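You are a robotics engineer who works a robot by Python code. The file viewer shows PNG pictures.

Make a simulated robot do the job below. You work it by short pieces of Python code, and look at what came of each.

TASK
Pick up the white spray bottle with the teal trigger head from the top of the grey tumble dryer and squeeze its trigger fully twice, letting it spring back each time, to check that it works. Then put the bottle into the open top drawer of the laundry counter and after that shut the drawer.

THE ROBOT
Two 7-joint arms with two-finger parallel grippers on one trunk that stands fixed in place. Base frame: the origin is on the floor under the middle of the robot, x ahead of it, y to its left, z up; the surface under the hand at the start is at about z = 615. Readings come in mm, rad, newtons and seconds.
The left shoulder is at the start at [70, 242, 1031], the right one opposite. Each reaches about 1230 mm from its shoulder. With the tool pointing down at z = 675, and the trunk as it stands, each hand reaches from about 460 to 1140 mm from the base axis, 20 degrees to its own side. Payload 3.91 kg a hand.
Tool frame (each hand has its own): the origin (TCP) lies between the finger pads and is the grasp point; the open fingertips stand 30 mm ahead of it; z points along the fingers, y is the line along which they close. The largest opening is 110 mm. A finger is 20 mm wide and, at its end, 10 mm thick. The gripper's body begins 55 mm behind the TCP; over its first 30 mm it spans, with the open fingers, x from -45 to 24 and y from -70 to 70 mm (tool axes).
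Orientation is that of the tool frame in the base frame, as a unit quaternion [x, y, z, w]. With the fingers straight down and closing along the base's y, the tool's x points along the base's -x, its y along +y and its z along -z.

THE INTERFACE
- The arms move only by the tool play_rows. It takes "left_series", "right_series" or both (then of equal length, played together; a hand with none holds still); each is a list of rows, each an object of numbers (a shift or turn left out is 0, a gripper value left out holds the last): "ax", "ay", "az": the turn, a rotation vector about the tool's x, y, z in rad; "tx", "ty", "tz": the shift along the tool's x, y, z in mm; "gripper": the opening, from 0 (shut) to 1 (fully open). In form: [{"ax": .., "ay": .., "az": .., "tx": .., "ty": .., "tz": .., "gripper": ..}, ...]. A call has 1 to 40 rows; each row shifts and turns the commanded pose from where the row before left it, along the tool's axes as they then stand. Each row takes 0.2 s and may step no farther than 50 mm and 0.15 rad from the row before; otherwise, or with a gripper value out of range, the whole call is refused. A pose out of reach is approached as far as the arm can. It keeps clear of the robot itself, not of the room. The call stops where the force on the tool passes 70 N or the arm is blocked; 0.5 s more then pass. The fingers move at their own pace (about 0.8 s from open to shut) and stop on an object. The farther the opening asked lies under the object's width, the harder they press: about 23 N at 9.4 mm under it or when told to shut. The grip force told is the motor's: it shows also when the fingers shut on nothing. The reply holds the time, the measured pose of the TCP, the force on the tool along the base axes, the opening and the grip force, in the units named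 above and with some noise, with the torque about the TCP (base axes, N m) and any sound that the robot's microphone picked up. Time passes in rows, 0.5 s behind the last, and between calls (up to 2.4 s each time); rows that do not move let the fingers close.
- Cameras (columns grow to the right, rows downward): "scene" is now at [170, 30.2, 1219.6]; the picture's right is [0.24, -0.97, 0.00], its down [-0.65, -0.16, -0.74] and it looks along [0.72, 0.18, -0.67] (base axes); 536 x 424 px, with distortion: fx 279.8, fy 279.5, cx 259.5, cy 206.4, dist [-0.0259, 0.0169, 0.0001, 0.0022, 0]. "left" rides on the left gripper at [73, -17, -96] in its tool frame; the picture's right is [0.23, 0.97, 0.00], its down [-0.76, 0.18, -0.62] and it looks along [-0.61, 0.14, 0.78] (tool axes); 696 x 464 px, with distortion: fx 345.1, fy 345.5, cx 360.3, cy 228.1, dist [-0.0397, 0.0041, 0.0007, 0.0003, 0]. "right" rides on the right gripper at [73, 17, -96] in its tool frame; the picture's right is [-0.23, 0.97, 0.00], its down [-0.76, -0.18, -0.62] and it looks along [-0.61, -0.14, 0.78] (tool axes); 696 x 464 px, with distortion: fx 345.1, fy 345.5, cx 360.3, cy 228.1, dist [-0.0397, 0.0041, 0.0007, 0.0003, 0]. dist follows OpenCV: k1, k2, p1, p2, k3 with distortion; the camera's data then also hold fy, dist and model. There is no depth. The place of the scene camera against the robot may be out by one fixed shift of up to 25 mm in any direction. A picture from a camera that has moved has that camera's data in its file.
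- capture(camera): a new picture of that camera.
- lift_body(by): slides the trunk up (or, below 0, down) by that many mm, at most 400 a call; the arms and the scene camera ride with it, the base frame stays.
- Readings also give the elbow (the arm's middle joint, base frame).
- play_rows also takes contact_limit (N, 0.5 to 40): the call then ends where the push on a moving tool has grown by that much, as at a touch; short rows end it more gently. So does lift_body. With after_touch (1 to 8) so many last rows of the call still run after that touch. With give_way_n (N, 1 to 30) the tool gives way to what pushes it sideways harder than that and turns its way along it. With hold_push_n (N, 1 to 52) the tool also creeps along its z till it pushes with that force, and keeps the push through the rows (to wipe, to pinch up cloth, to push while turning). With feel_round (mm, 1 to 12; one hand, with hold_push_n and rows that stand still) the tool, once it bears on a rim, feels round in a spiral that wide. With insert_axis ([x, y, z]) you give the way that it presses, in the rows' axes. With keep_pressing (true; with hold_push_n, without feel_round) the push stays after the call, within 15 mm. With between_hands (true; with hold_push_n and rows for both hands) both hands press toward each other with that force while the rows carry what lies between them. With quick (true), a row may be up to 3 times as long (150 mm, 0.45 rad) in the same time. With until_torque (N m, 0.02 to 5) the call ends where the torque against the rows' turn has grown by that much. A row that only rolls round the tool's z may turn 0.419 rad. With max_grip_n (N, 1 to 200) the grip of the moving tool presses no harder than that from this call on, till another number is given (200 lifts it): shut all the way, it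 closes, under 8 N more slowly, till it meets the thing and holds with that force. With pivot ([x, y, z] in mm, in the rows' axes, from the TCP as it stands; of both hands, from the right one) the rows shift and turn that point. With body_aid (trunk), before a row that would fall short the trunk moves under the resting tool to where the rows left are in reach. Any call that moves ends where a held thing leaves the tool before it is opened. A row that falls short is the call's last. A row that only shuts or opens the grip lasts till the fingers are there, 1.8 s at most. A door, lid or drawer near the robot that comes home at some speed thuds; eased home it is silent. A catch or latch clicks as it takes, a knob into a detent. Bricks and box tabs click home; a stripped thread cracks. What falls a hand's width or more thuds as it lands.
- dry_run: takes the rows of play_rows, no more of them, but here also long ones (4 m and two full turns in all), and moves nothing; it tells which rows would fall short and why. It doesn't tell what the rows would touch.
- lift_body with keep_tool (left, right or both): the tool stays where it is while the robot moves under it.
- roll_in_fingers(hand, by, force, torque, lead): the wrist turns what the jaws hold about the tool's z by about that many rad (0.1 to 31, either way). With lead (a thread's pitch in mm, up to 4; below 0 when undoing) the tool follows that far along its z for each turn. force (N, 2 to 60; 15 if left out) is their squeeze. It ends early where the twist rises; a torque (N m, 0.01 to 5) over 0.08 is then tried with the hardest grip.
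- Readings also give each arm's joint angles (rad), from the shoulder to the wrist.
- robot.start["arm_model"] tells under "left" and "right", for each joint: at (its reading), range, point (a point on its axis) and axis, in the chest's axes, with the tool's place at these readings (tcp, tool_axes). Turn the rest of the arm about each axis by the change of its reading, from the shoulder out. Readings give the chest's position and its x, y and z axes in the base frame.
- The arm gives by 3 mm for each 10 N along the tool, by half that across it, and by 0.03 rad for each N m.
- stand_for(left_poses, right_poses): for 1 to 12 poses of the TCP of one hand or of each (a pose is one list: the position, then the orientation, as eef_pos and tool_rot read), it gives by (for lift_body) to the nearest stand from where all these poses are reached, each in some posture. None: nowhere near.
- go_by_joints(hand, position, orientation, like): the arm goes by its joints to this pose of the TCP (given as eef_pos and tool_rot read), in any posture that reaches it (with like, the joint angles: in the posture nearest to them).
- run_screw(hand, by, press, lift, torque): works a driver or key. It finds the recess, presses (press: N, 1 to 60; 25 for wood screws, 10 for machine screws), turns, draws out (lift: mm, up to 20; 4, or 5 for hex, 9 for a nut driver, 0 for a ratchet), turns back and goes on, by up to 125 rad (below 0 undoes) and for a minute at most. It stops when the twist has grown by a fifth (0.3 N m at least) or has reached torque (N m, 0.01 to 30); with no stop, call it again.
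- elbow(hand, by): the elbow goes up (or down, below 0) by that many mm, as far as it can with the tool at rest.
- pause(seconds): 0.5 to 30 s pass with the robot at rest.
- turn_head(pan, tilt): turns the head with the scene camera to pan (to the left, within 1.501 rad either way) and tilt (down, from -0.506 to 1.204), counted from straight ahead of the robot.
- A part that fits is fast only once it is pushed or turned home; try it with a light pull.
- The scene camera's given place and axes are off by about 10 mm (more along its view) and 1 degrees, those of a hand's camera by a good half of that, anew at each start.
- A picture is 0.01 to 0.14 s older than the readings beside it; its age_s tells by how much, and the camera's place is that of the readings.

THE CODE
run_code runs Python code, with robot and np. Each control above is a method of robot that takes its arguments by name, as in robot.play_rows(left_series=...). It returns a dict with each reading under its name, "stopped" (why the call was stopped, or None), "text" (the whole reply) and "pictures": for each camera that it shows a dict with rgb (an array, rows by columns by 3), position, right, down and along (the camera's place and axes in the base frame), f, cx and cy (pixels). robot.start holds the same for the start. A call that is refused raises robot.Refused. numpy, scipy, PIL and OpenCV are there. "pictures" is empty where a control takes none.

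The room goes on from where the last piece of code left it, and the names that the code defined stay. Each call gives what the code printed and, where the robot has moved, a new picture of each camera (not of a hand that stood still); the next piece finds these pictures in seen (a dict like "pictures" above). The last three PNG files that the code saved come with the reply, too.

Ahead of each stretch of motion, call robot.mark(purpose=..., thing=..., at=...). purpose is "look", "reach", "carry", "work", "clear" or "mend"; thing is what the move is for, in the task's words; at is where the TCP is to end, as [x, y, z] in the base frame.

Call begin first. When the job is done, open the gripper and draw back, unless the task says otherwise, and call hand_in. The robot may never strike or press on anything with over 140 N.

Request:
begin()

```text
The code runs in /workdir/runs/start0.
time_s: 0.0
left_eef_pos: [594.1, 570.4, 1118.0]
left_tool_rot: [0.0, 1.0, 0.0, 0.0]
left_ft_force: [0.2, -0.7, 0.3]
left_wrist_torque: [0.02, 0.0, -0.02]
left_finger_gap: 109.9
left_grasp_force: 0.1
left_joint angles: [2.021, 1.398, -1.51, 1.887, 1.813, -2.016, 0.546]
left_elbow: [186.9, 770.7, 1088.8]
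right_eef_pos: [629.5, -118.1, 1220.6]
right_tool_rot: [0.0, 1.0, -0.001, -0.002]
right_ft_force: [0.6, 0.4, -0.2]
right_wrist_torque: [-0.01, 0.01, 0.03]
right_finger_gap: 110.4
right_grasp_force: 0.1
right_joint angles: [1.897, 0.663, -1.206, 1.862, -1.129, 2.011, -1.794]
right_elbow: [488.6, -548.2, 1187.3]
trunk travel left (down, up): [-476.0, 464.0]
chest position: [8.4, 2.5, 1028.7]
chest axes: [[1.0, 0.0, -0.0078], [0.0, 1.0, -0.0026], [0.0078, 0.0026, 1.0]]
head pan, tilt: [0.239, 0.728]
at 0 s; pictures: scene, right, left
```

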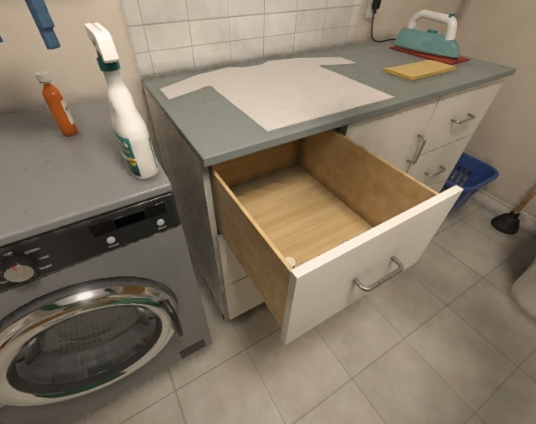

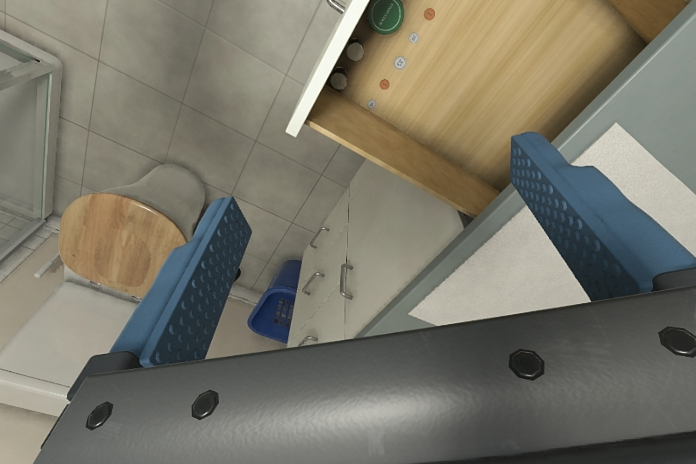

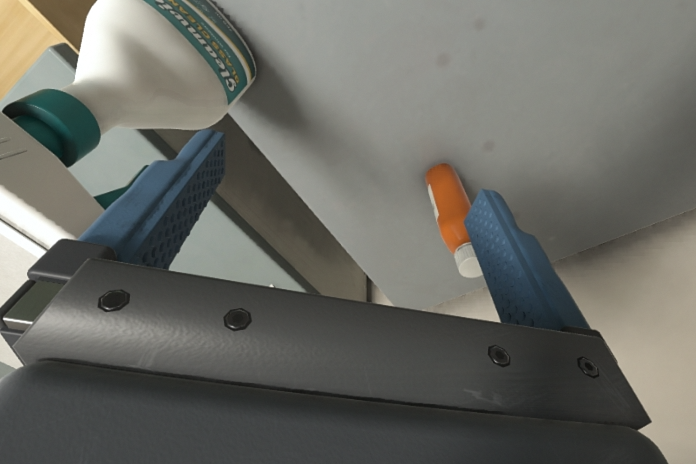

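```python
import numpy as np, cv2
from PIL import Image
from scipy.spatial.transform import Rotation as R
st=robot.start
print(st.keys())
for k,v in st['pictures'].items():
    print(k,{a:(b if a!='rgb' else b.shape) for a,b in v.items()})
print(st['arm_model'])
def save(img,name,box=None,scale=1):
    im=Image.fromarray(img)
    if box: im=im.crop(box)
    im=im.resize((int(im.width*scale),int(im.height*scale)),Image.LANCZOS)
    im.save(name)
P0=st['pictures']
save(P0['scene']['rgb'],'a.png',(40,0,220,200),5)
save(P0['scene']['rgb'],'b.png',None,2.4)
save(P0['left']['rgb'],'c.png',(0,0,348,348),3)
```

```text
dict_keys(['stopped', 'text', 'time_s', 'left_eef_pos', 'left_tool_rot', 'left_ft_force', 'left_wrist_torque', 'left_finger_gap', 'left_grasp_force', 'left_joint angles', 'left_elbow', 'right_eef_pos', 'right_tool_rot', 'right_ft_force', 'right_wrist_torque', 'right_finger_gap', 'right_grasp_force', 'right_joint angles', 'right_elbow', 'trunk travel left (down, up)', 'chest position', 'chest axes', 'head pan, tilt', 'pictures', 'arm_model'])
scene {'position': array([ 170. ,   30.2, 1219.6]), 'right': array([ 2.376e-01, -9.714e-01,  7.000e-04]), 'down': array([-0.6526, -0.1601, -0.7406]), 'along': array([ 0.7195,  0.1755, -0.672 ]), 'f': 279.8, 'cx': 259.5, 'cy': 206.4, 'fy': 279.5, 'dist': array([-0.0259,  0.0169,  0.0001,  0.0022,  0.    ]), 'model': 'radial', 'age_s': 0.125, 'rgb': (424, 536, 3)}
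right {'position': array([ 556.7, -100.3, 1314.2]), 'right': array([ 0.2278,  0.9737, -0.0021]), 'down': array([ 0.762 , -0.1769,  0.6228]), 'along': array([ 0.6061, -0.1435, -0.7823]), 'f': 345.1, 'cx': 360.3, 'cy': 228.1, 'fy': 345.5, 'dist': array([-0.0397,  0.0041,  0.0007,  0.0003,  0.    ]), 'model': 'radial', 'age_s': 0.12, 'rgb': (464, 696, 3)}
left {'position': array([ 520.4,  553.9, 1213. ]), 'right': array([-0.2273,  0.9738,  0.0013]), 'down': array([0.762 , 0.177 , 0.6229]), 'along': array([ 0.6064,  0.1426, -0.7823]), 'f': 345.1, 'cx': 360.3, 'cy': 228.1, 'fy': 345.5, 'dist': array([-0.0397,  0.0041,  0.0007,  0.0003,  0.    ]), 'model': 'radial', 'age_s': 0.11, 'rgb': (464, 696, 3)}
{'left': {'at': [2.02092, 1.39801, -1.50988, 1.88705, 1.81322, -2.01638, 0.54629], 'range': [[-1.15192, 2.96706], [-0.40143, 2.56563], [-2.56563, 2.56563], [0.03491, 2.51327], [-2.86234, 2.86234], [-2.00713, 2.00713], [-3.00197, 3.00197]], 'point': [[61.9, 153.2, 1.6], [61.9, 239.8, 1.8], [86.9, 399.6, 14.6], [177.1, 766.0, 62.5], [314.5, 723.6, 141.2], [574.1, 563.9, 290.7], [574.9, 564.1, 235.7]], 'axis': [[0.0, -1.0, -0.0026], [-0.4421, -0.0023, 0.897], [-0.1542, -0.9849, -0.0786], [0.4951, -0.0082, -0.8688], [-0.7647, 0.4706, -0.4402], [-0.5193, -0.8545, -0.0115], [-0.0147, -0.0045, 0.9999]], 'slides': [False, False, False, False, False, False, False], 'tcp': [576.9, 564.7, 100.7], 'tool_axes': [[-0.9999, -0.0001, -0.0148], [-0.0002, 1.0, 0.0045], [0.0147, 0.0045, -0.9999]]}, 'right': {'at': [1.89752, 0.66253, -1.20602, 1.86192, -1.12905, 2.00975, -1.79367], 'range': [[-1.15192, 2.96706], [-0.40143, 2.56563], [-2.56563, 2.56563], [0.03491, 2.51327], [-2.86234, 2.86234], [-2.00713, 2.00713], [-3.00197, 3.00197]], 'point': [[61.9, -158.6, 0.8], [61.9, -245.2, 0.6], [182.8, -345.1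, 42.3], [480.5, -550.9, 159.3], [542.5, -424.2, 243.0], [608.3, -125.1, 389.4], [609.1, -124.9, 334.5]], 'axis': [[0.0, -1.0, -0.0026], [0.3283, 0.0025, -0.9446], [0.7448, -0.6157, 0.2572], [-0.5139, -0.2834, 0.8096], [0.1939, 0.881, 0.4315], [-0.9751, 0.2212, -0.0135], [0.0148, 0.004, -0.9999]], 'slides': [False, False, False, False, False, False, False], 'tcp': [611.1, -124.4, 199.5], 'tool_axes': [[-0.9999, 0.0001, -0.0148], [0.0001, 1.0, 0.004], [0.0148, 0.004, -0.9999]]}}
at 0 s; pictures: a.png, b.png, c.png
```

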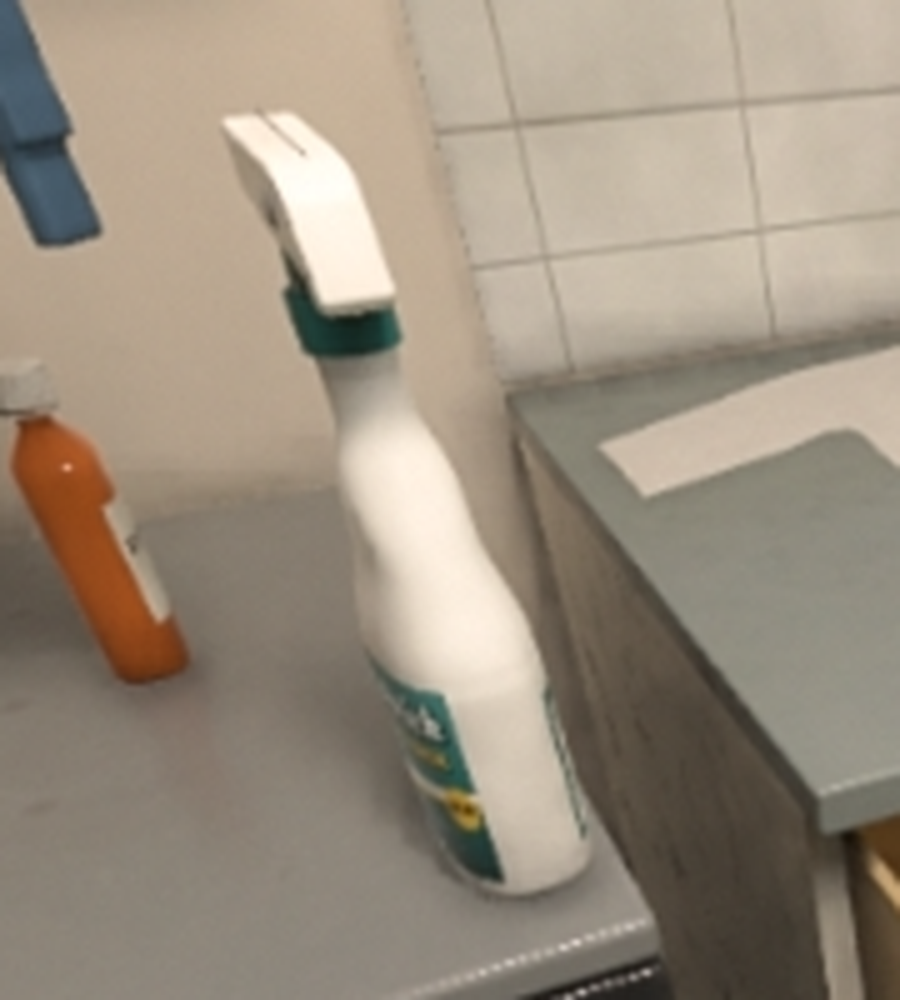

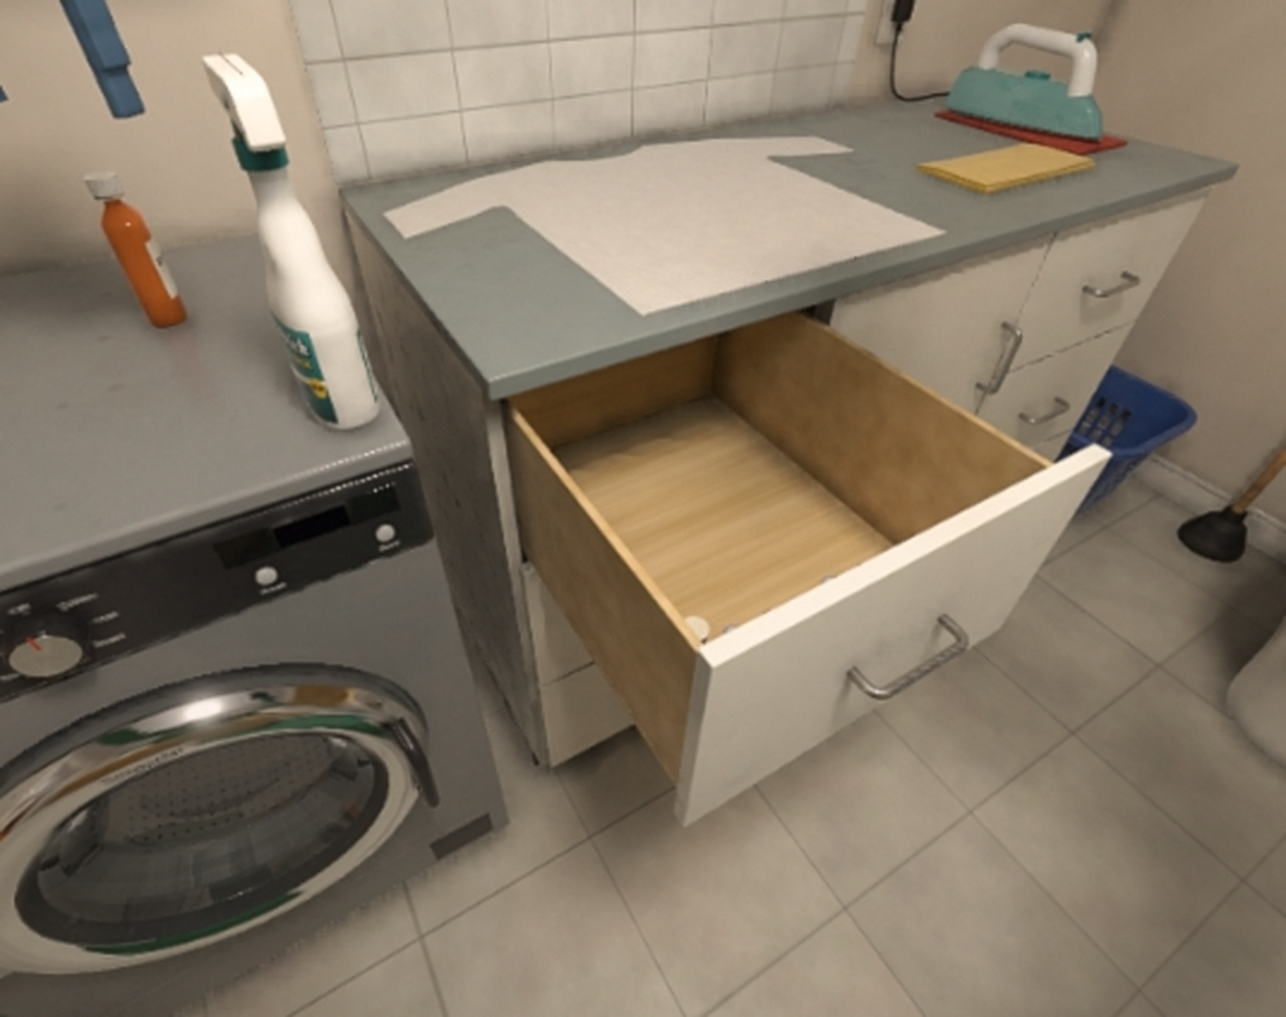

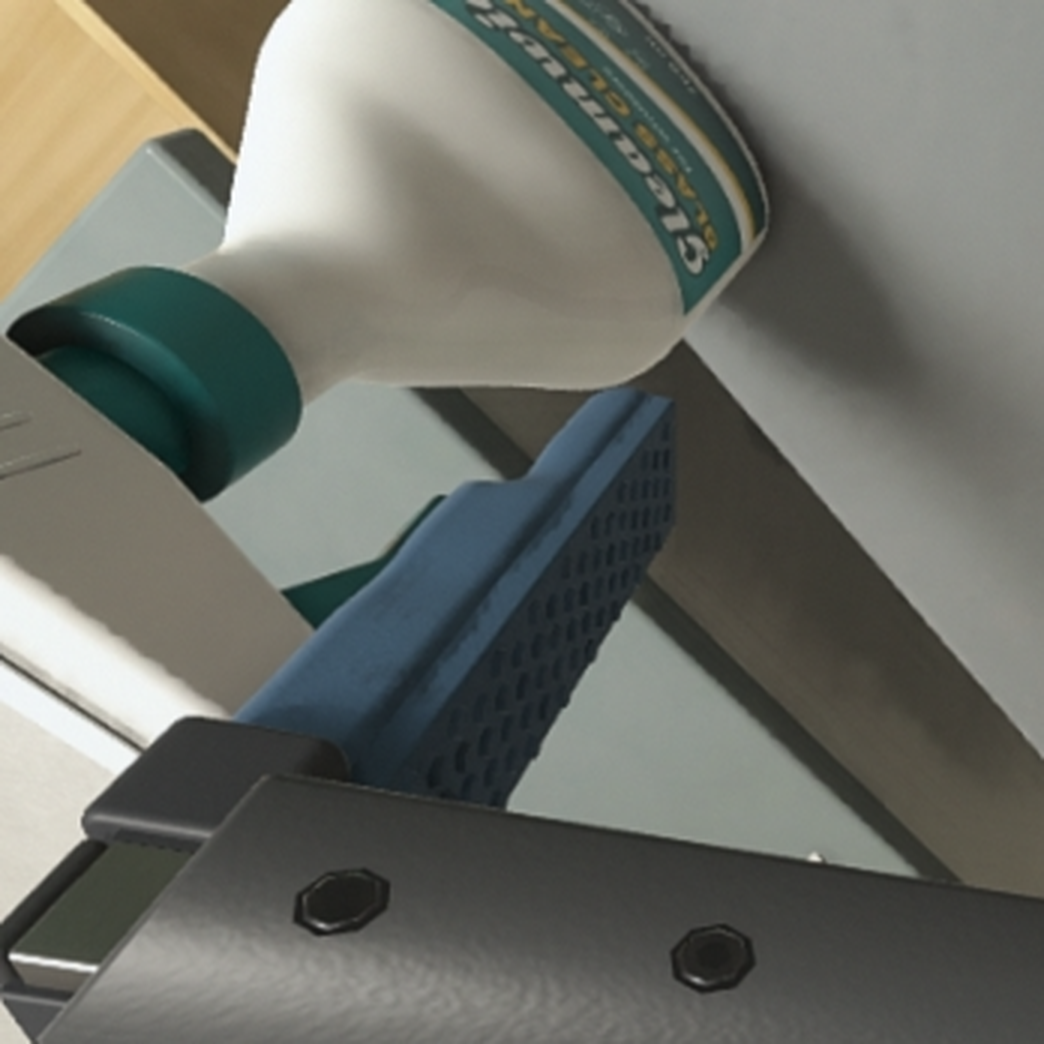

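```python
def ray(c,u,v):
    K=np.array([[c['f'],0,c['cx']],[0,c.get('fy',c['f']),c['cy']],[0,0,1.]])
    p=cv2.undistortPoints(np.array([[[u,v]]],float),K,np.array(c['dist'],float))[0,0]
    d=p[0]*np.array(c['right'])+p[1]*np.array(c['down'])+np.array(c['along'])
    return np.array(c['position'],float),d/np.linalg.norm(d)
def proj(c,P):
    P=np.atleast_2d(np.array(P,float))-np.array(c['position'])
    Q=np.stack([P@c['right'],P@c['down'],P@c['along']],1)
    K=np.array([[c['f'],0,c['cx']],[0,c.get('fy',c['f']),c['cy']],[0,0,1.]])
    return cv2.projectPoints(Q,np.zeros(3),np.zeros(3),K,np.array(c['dist'],float))[0][:,0]
def onz(c,u,v,z):
    o,d=ray(c,u,v); return o+d*(z-o[2])/d[2]
def onplane(c,u,v,p,n):
    o,d=ray(c,u,v); return o+d*((np.array(p)-o)@n)/(d@n)
def tri(*obs):
    A=np.zeros((3,3));b=np.zeros(3);rs=[]
    for c,u,v in obs:
        o,d=ray(c,u,v);M=np.eye(3)-np.outer(d,d);A+=M;b+=M@o;rs.append((o,M))
    p=np.linalg.solve(A,b)
    return p.round(1),[round(float(np.linalg.norm(M@(p-o))),1) for o,M in rs]
from PIL import ImageDraw
def grid(c,name,box=None,scale=3,step=20,pts=None,lines=None):
    img=c['rgb']
    if box is None: box=(0,0,img.shape[1],img.shape[0])
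    im=Image.fromarray(img).crop(box); im=im.resize((int(im.width*scale),int(im.height*scale)),Image.BICUBIC)
    d=ImageDraw.Draw(im,'RGBA')
    f=lambda u,v:((u-box[0]+.5)*scale,(v-box[1]+.5)*scale)
    if step:
        for u in range((box[0]//step+1)*step,box[2],step):
            x=f(u,0)[0]; d.line([(x,0),(x,im.height)],fill=(255,0,0,50)); d.text((x+2,2),str(u),fill=(255,0,0,255))
        for v in range((box[1]//step+1)*step,box[3],step):
            y=f(0,v)[1]; d.line([(0,y),(im.width,y)],fill=(255,0,0,50)); d.text((2,y+2),str(v),fill=(255,0,0,255))
    if pts is not None:
        for u,v in proj(c,pts):
            x,y=f(u,v); d.ellipse([x-2,y-2,x+2,y+2],fill=(255,0,255,255))
    if lines is not None:
        for L in lines:
            d.line([f(u,v) for u,v in proj(c,L)],fill=(255,0,255,200))
    im.save(name)
np.set_printoptions(suppress=True,precision=3,linewidth=150)
grid(P0['scene'],'a.png',(180,110,480,360),4)
grid(P0['right'],'b.png',(270,0,696,300),3)
grid(P0['scene'],'c.png',(60,10,200,200),6,10)
```

```text
at 0 s; pictures: a.png, b.png, c.png
```

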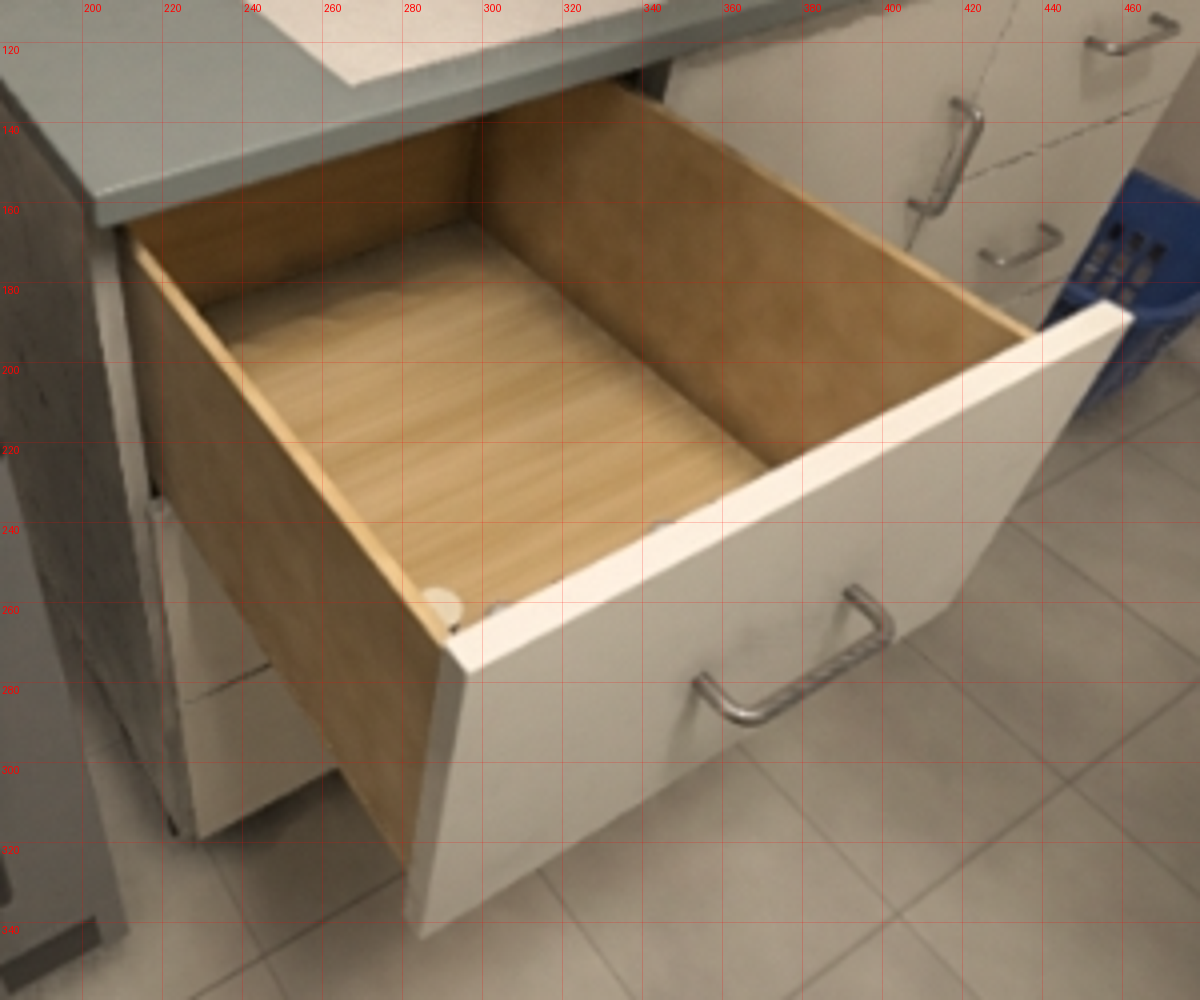

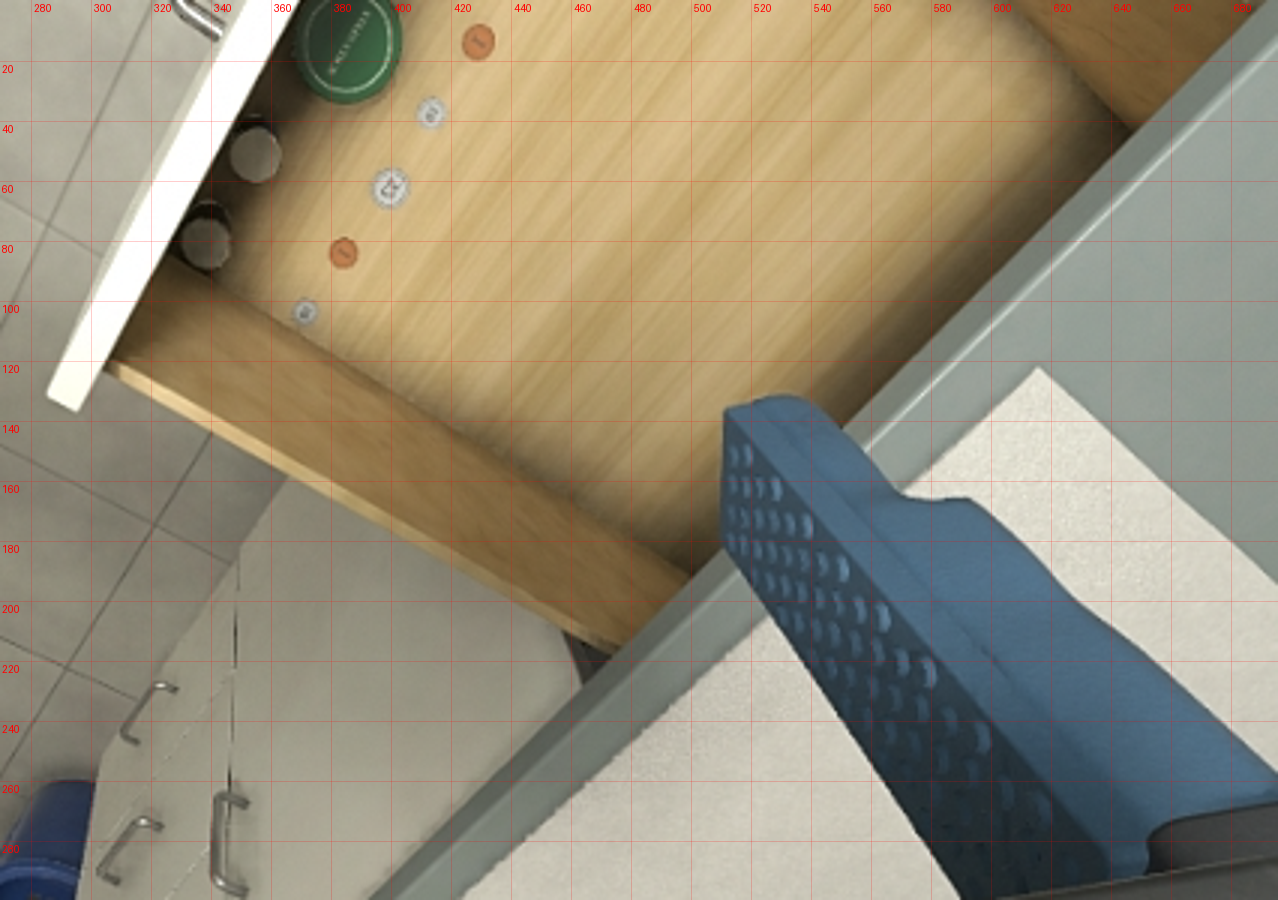

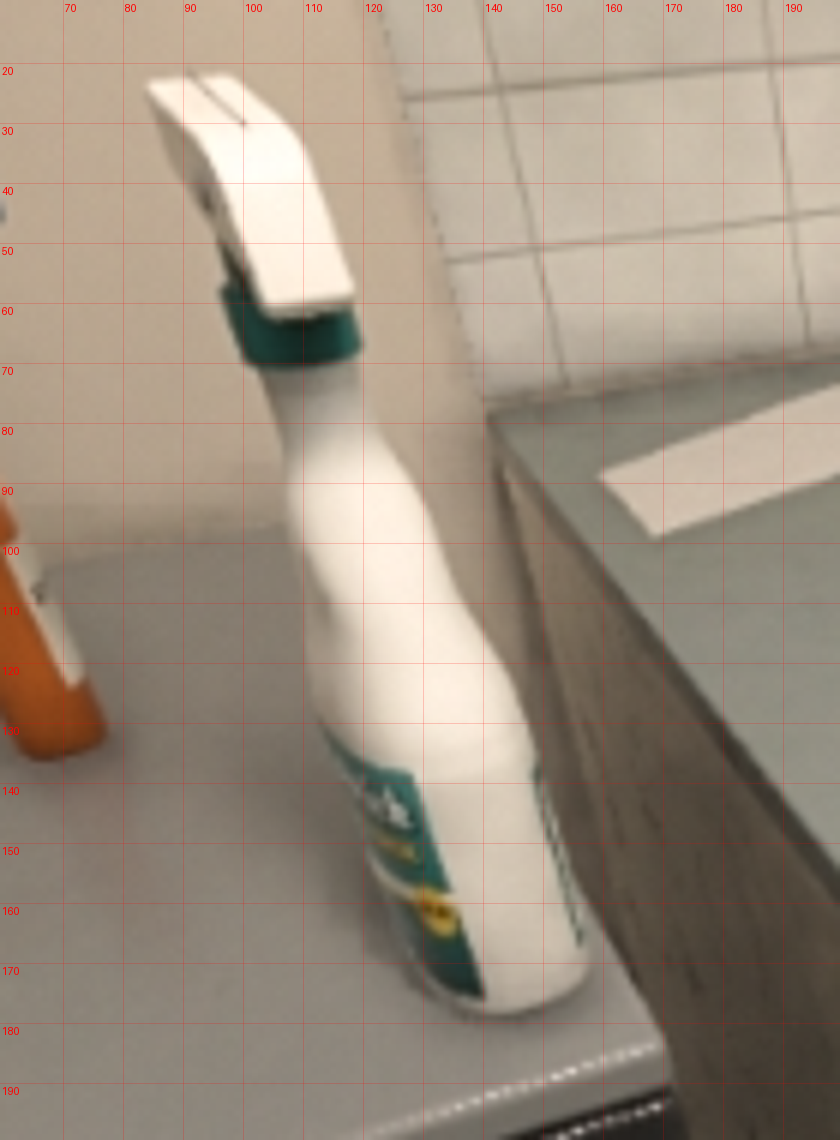

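```python
S,L,Rr=P0['scene'],P0['left'],P0['right']
print('front outer R',tri((S,463,188.5),(Rr,285.5,131)))
print('front inner R',tri((S,455.5,184.5),(Rr,295.5,136.5)))
print('shirt',tri((S,267.5,130.5),(Rr,615.5,122)))
print('counter corner',tri((S,202.5,158.5),(L,49,47)))
print('side top at front',tri((S,438,194),(Rr,306,121)))
print('door handle top',tri((S,418,135),(Rr,351,297)))
print('door handle bot',tri((S,407.5,160),(Rr,351,267)))
print('drawer handle R base',tri((S,391.5,257.5),(Rr,343,11)))
print('collar',tri((S,108,62),(L,57,128)))
print('orange cap',tri((S,43,76),(L,469,264)))
print('orange base',tri((S,69,131),(L,440,174)))
print('floor cab corner',onz(S,228,319,0), onz(S,211,343,0))
grid(L,'a.png',(0,0,300,300),4)
```

```text
front outer R (array([ 713.9, -258.8,  858.6]), [13.8, 13.8])
front inner R (array([ 724.8, -247.5,  859. ]), [13.5, 13.5])
shirt (array([777.6, 163.1, 907.1]), [5.7, 5.7])
counter corner (array([649.3, 283.7, 876. ]), [9.6, 9.6])
side top at front (array([ 717.9, -227.8,  832.6]), [8.3, 8.3])
door handle top (array([1212.7, -295.5,  733.3]), [16.0, 16.0])
door handle bot (array([1214.4, -297.2,  624.2]), [14.6, 14.6])
drawer handle R base (array([ 605.9, -149.9,  729.5]), [10.6, 10.6])
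collar (array([ 618.7,  424.4, 1070.8]), [12.8, 12.8])
orange cap (array([ 701.5,  683.2, 1011.2]), [8.0, 8.0])
orange base (array([693.6, 679.1, 877.9]), [8.9, 8.9])
floor cab corner [707.736 307.495   0.   ] [589.978 344.172   0.   ]
at 0 s; pictures: a.png
```

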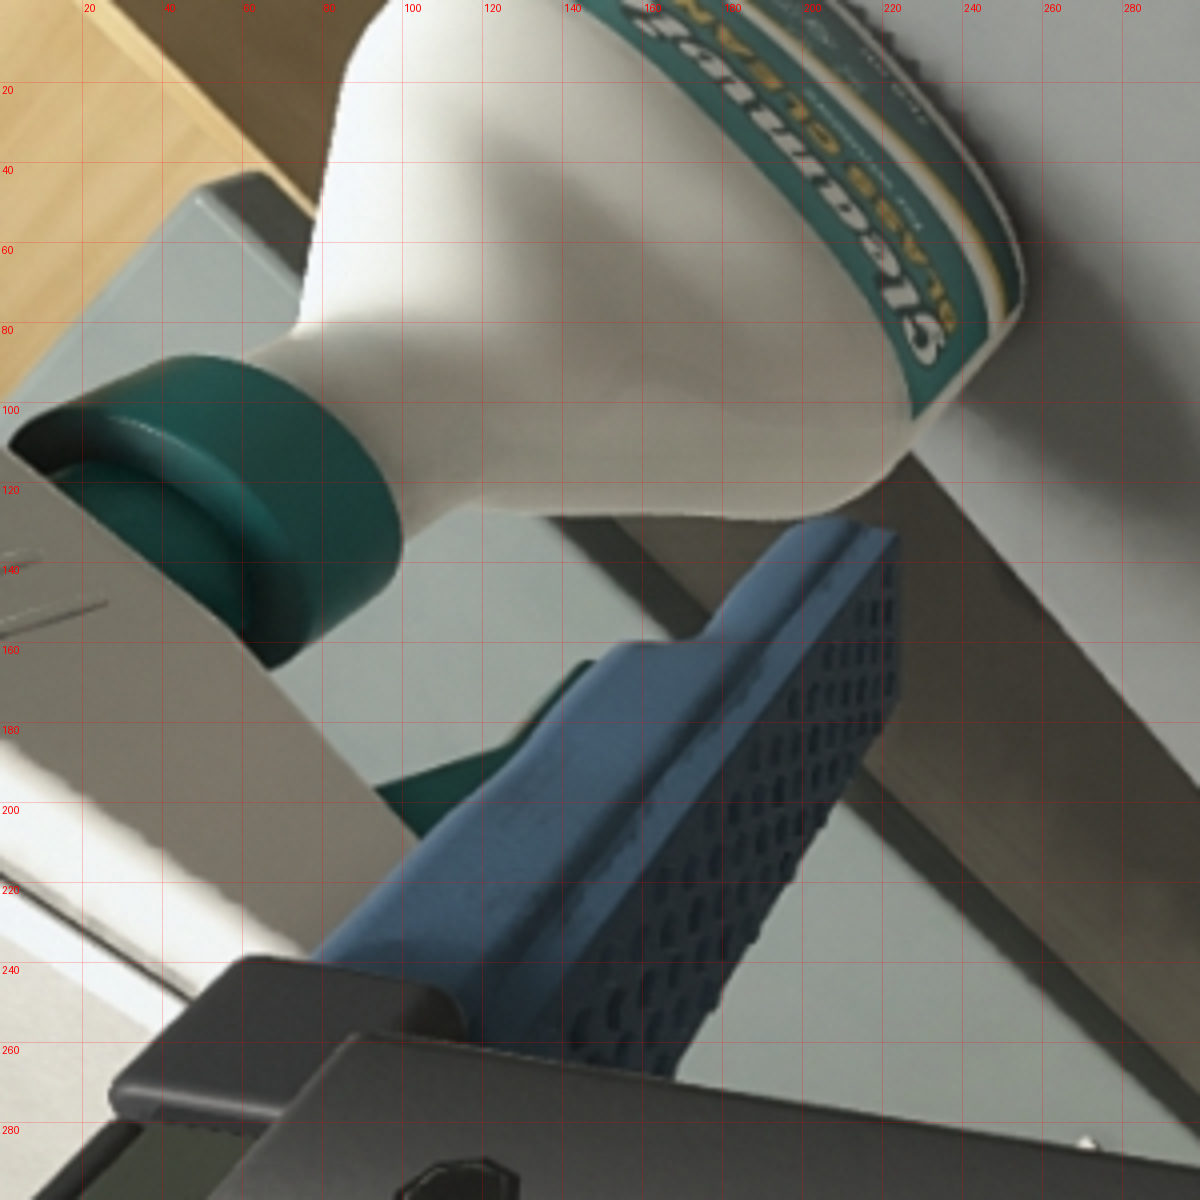

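```python
robot.mark(purpose='look',thing='white spray bottle',at=[594,570,1118])
r=robot.turn_head(pan=0.33,tilt=0.42)
print(r['text'])
P1={k:robot.capture(camera=k)['pictures'][k] for k in ['scene','left','right']}
grid(P1['scene'],'a.png',None,2.4,0)
```

```text
time_s: 1.2
left_eef_pos: [594.6, 570.3, 1118.1]
left_tool_rot: [0.0, 1.0, -0.001, 0.0]
left_ft_force: [-0.3, 0.9, -0.2]
left_wrist_torque: [0.0, 0.01, 0.02]
left_finger_gap: 109.9
left_grasp_force: 0.0
left_joint angles: [2.021, 1.396, -1.51, 1.885, 1.813, -2.016, 0.546]
left_elbow: [186.9, 770.7, 1088.8]
right_eef_pos: [629.2, -118.3, 1220.4]
right_tool_rot: [0.0, 1.0, -0.001, -0.002]
right_ft_force: [0.5, -0.6, 1.0]
right_wrist_torque: [0.02, 0.04, -0.02]
right_finger_gap: 110.4
right_grasp_force: 0.0
right_joint angles: [1.897, 0.663, -1.206, 1.862, -1.127, 2.011, -1.792]
right_elbow: [488.6, -548.2, 1187.3]
trunk travel left (down, up): [-476.0, 464.0]
chest position: [8.4, 2.5, 1028.7]
chest axes: [[1.0, 0.0, -0.0078], [0.0, 1.0, -0.0026], [0.0078, 0.0026, 1.0]]
head pan, tilt: [0.33, 0.422]
at 1 s; pictures: scene, a.png
```

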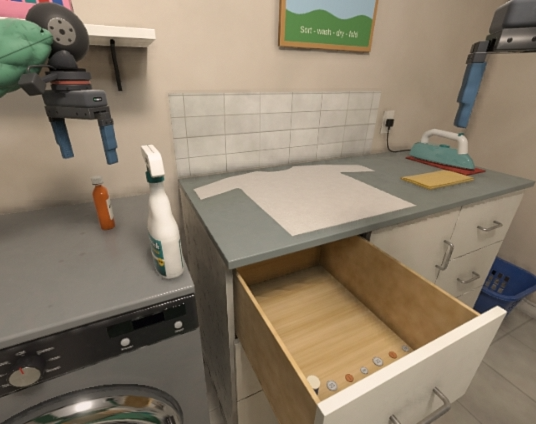

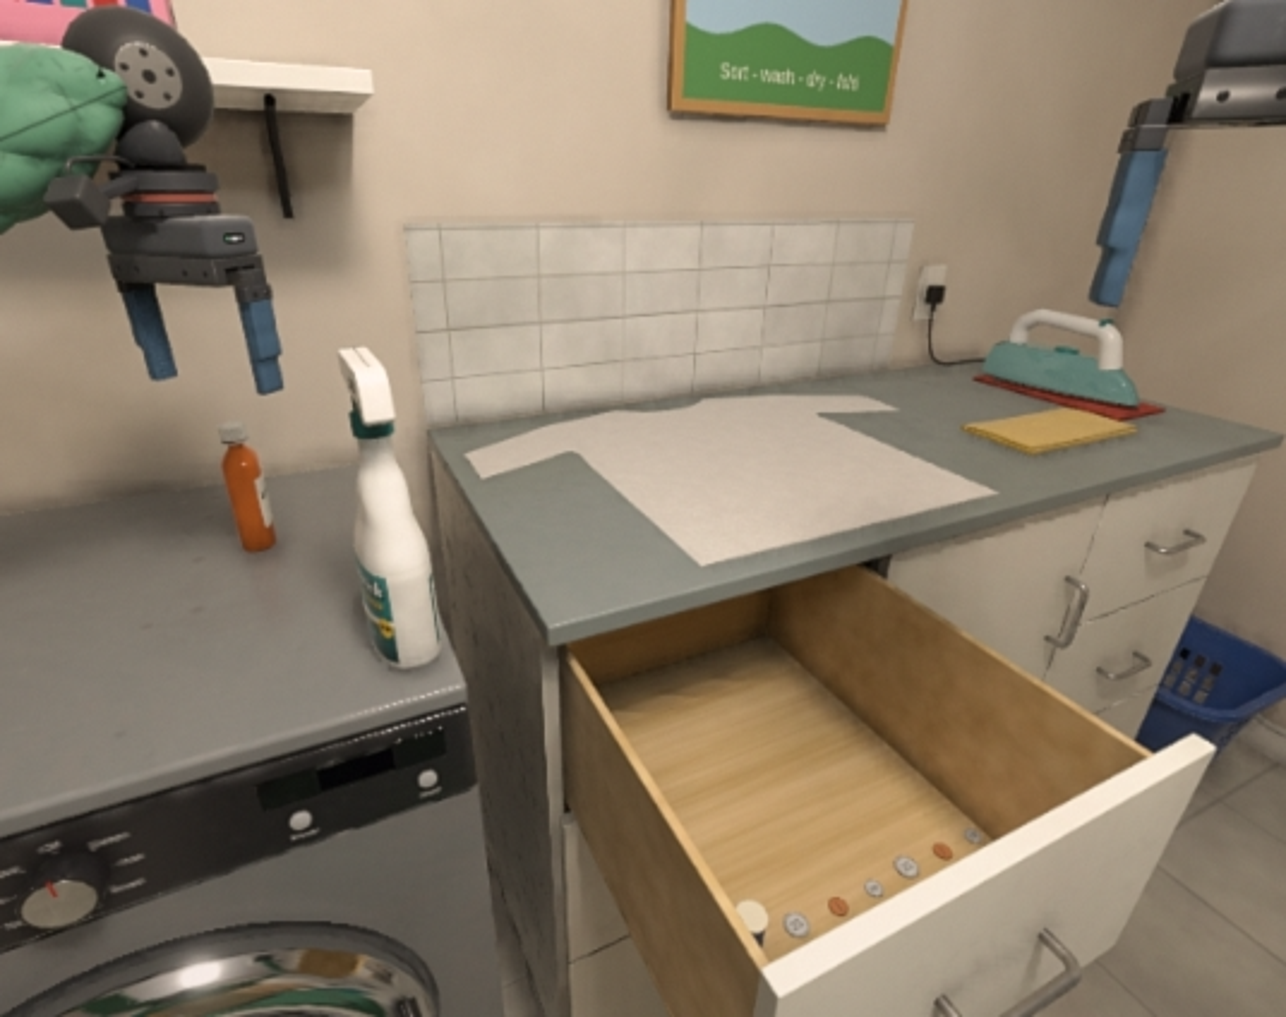

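```python
S1=P1['scene']
print({a:b for a,b in S1.items() if a!='rgb'})
def pose(r,h): return np.array(r[h+'_eef_pos'],float),R.from_quat(r[h+'_tool_rot']).as_matrix()
def tips(r,h):
    p,M=pose(r,h);g=r[h+'_finger_gap']/2
    return [[p+M@np.array(q) for q in [(-10,s*g,30),(10,s*g,30),(10,s*(g+10),30),(-10,s*(g+10),30),(-10,s*g,30)]] for s in (-1,1)]
grid(S1,'a.png',(40,110,200,290),6,10,lines=tips(r,'left'))
grid(S1,'b.png',(420,70,536,210),7,10,lines=tips(r,'right'))
grid(S1,'c.png',(210,200,536,424),4,10)
```

```text
{'position': array([ 181.9,   45. , 1257. ]), 'right': array([ 0.324, -0.946, -0.   ]), 'down': array([-0.394, -0.135, -0.909]), 'along': array([ 0.86 ,  0.294, -0.417]), 'f': 279.8, 'cx': 259.5, 'cy': 206.4, 'fy': 279.5, 'dist': array([-0.026,  0.017,  0.   ,  0.002,  0.   ]), 'model': 'radial', 'age_s': 0.107}
at 1 s; pictures: a.png, b.png, c.png
```

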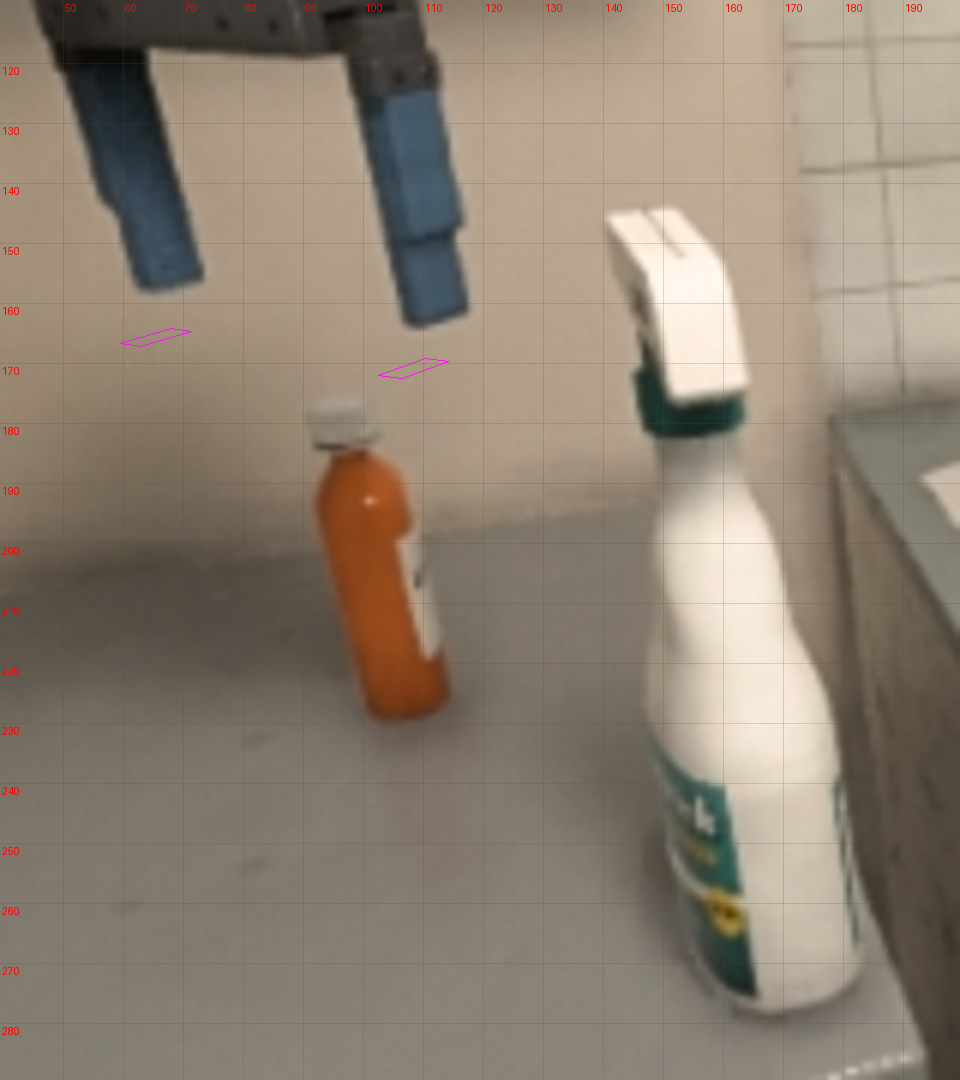

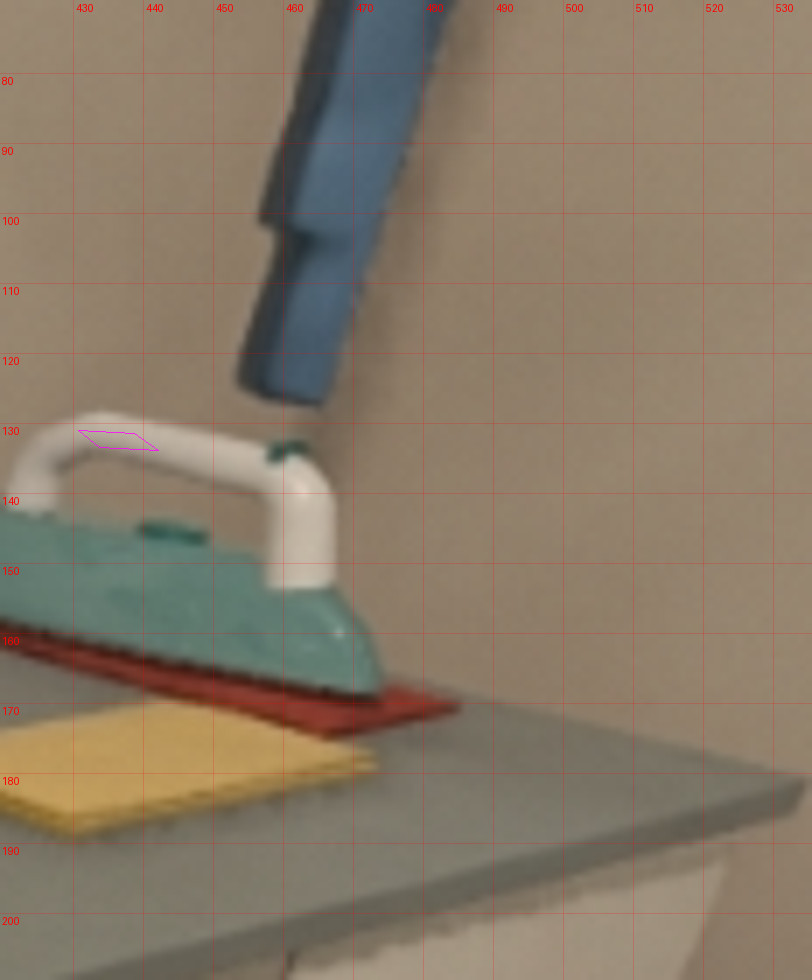

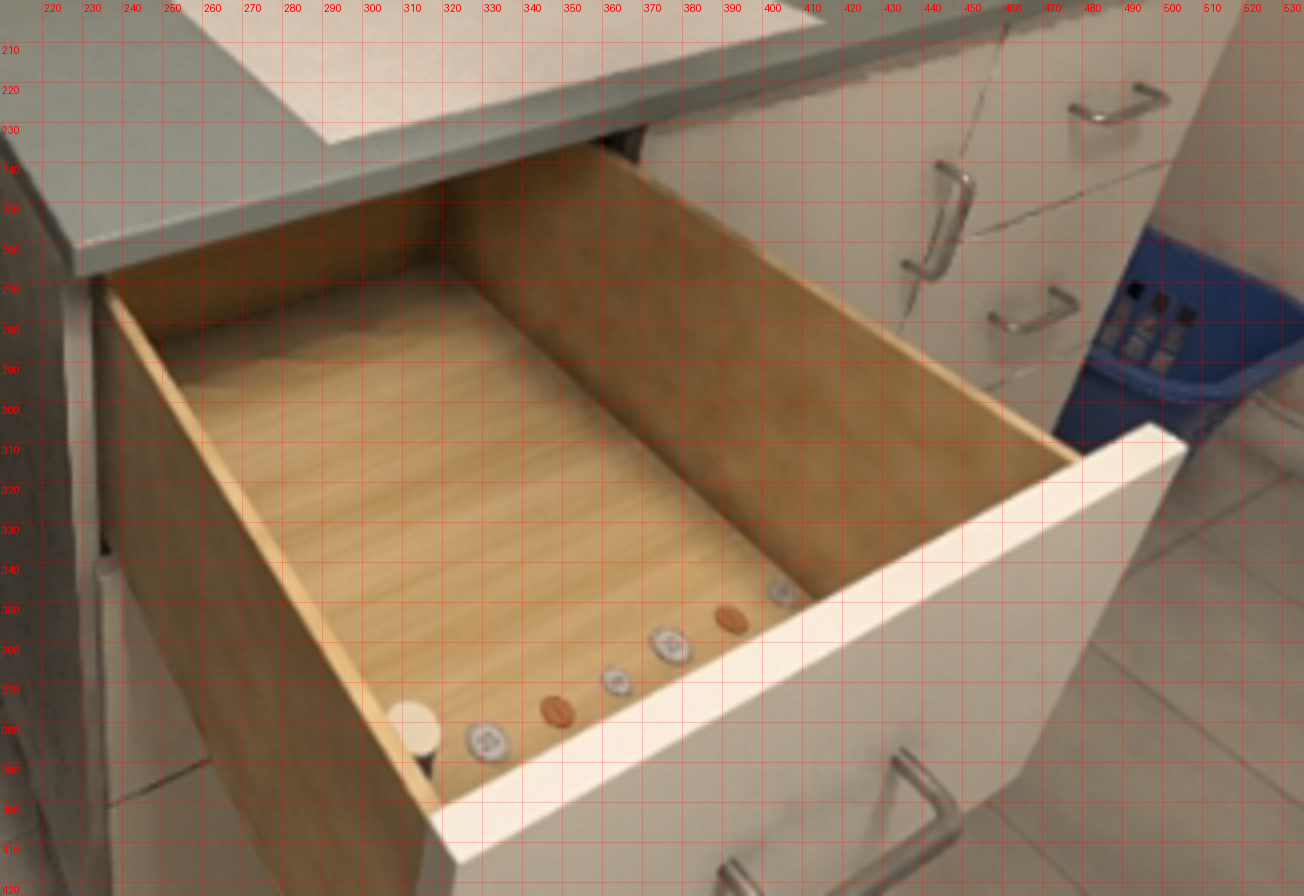

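```python
L1,R1=P1['left'],P1['right']
grid(L1,'a.png',(170,100,530,290),3.6,10,lines=tips(r,'left'))
grid(R1,'b.png',(190,100,570,290),3.4,10,lines=tips(r,'right'))
grid(L1,'c.png',(330,0,696,340),3.4,20)
for h,c in (('left',L1),('right',R1)):
    for t in tips(r,h): print(h,proj(c,t[:4]).round(1).tolist())
```

```text
left [[225.1, 177.0], [224.8, 132.3], [198.0, 126.8], [200.5, 172.3]]
left [[470.9, 224.6], [490.6, 188.4], [511.7, 193.0], [490.7, 228.5]]
right [[246.7, 226.0], [226.7, 189.8], [205.5, 194.4], [226.9, 229.8]]
right [[494.7, 178.2], [495.0, 133.4], [522.1, 127.9], [519.5, 173.5]]
at 1 s; pictures: a.png, b.png, c.png
```

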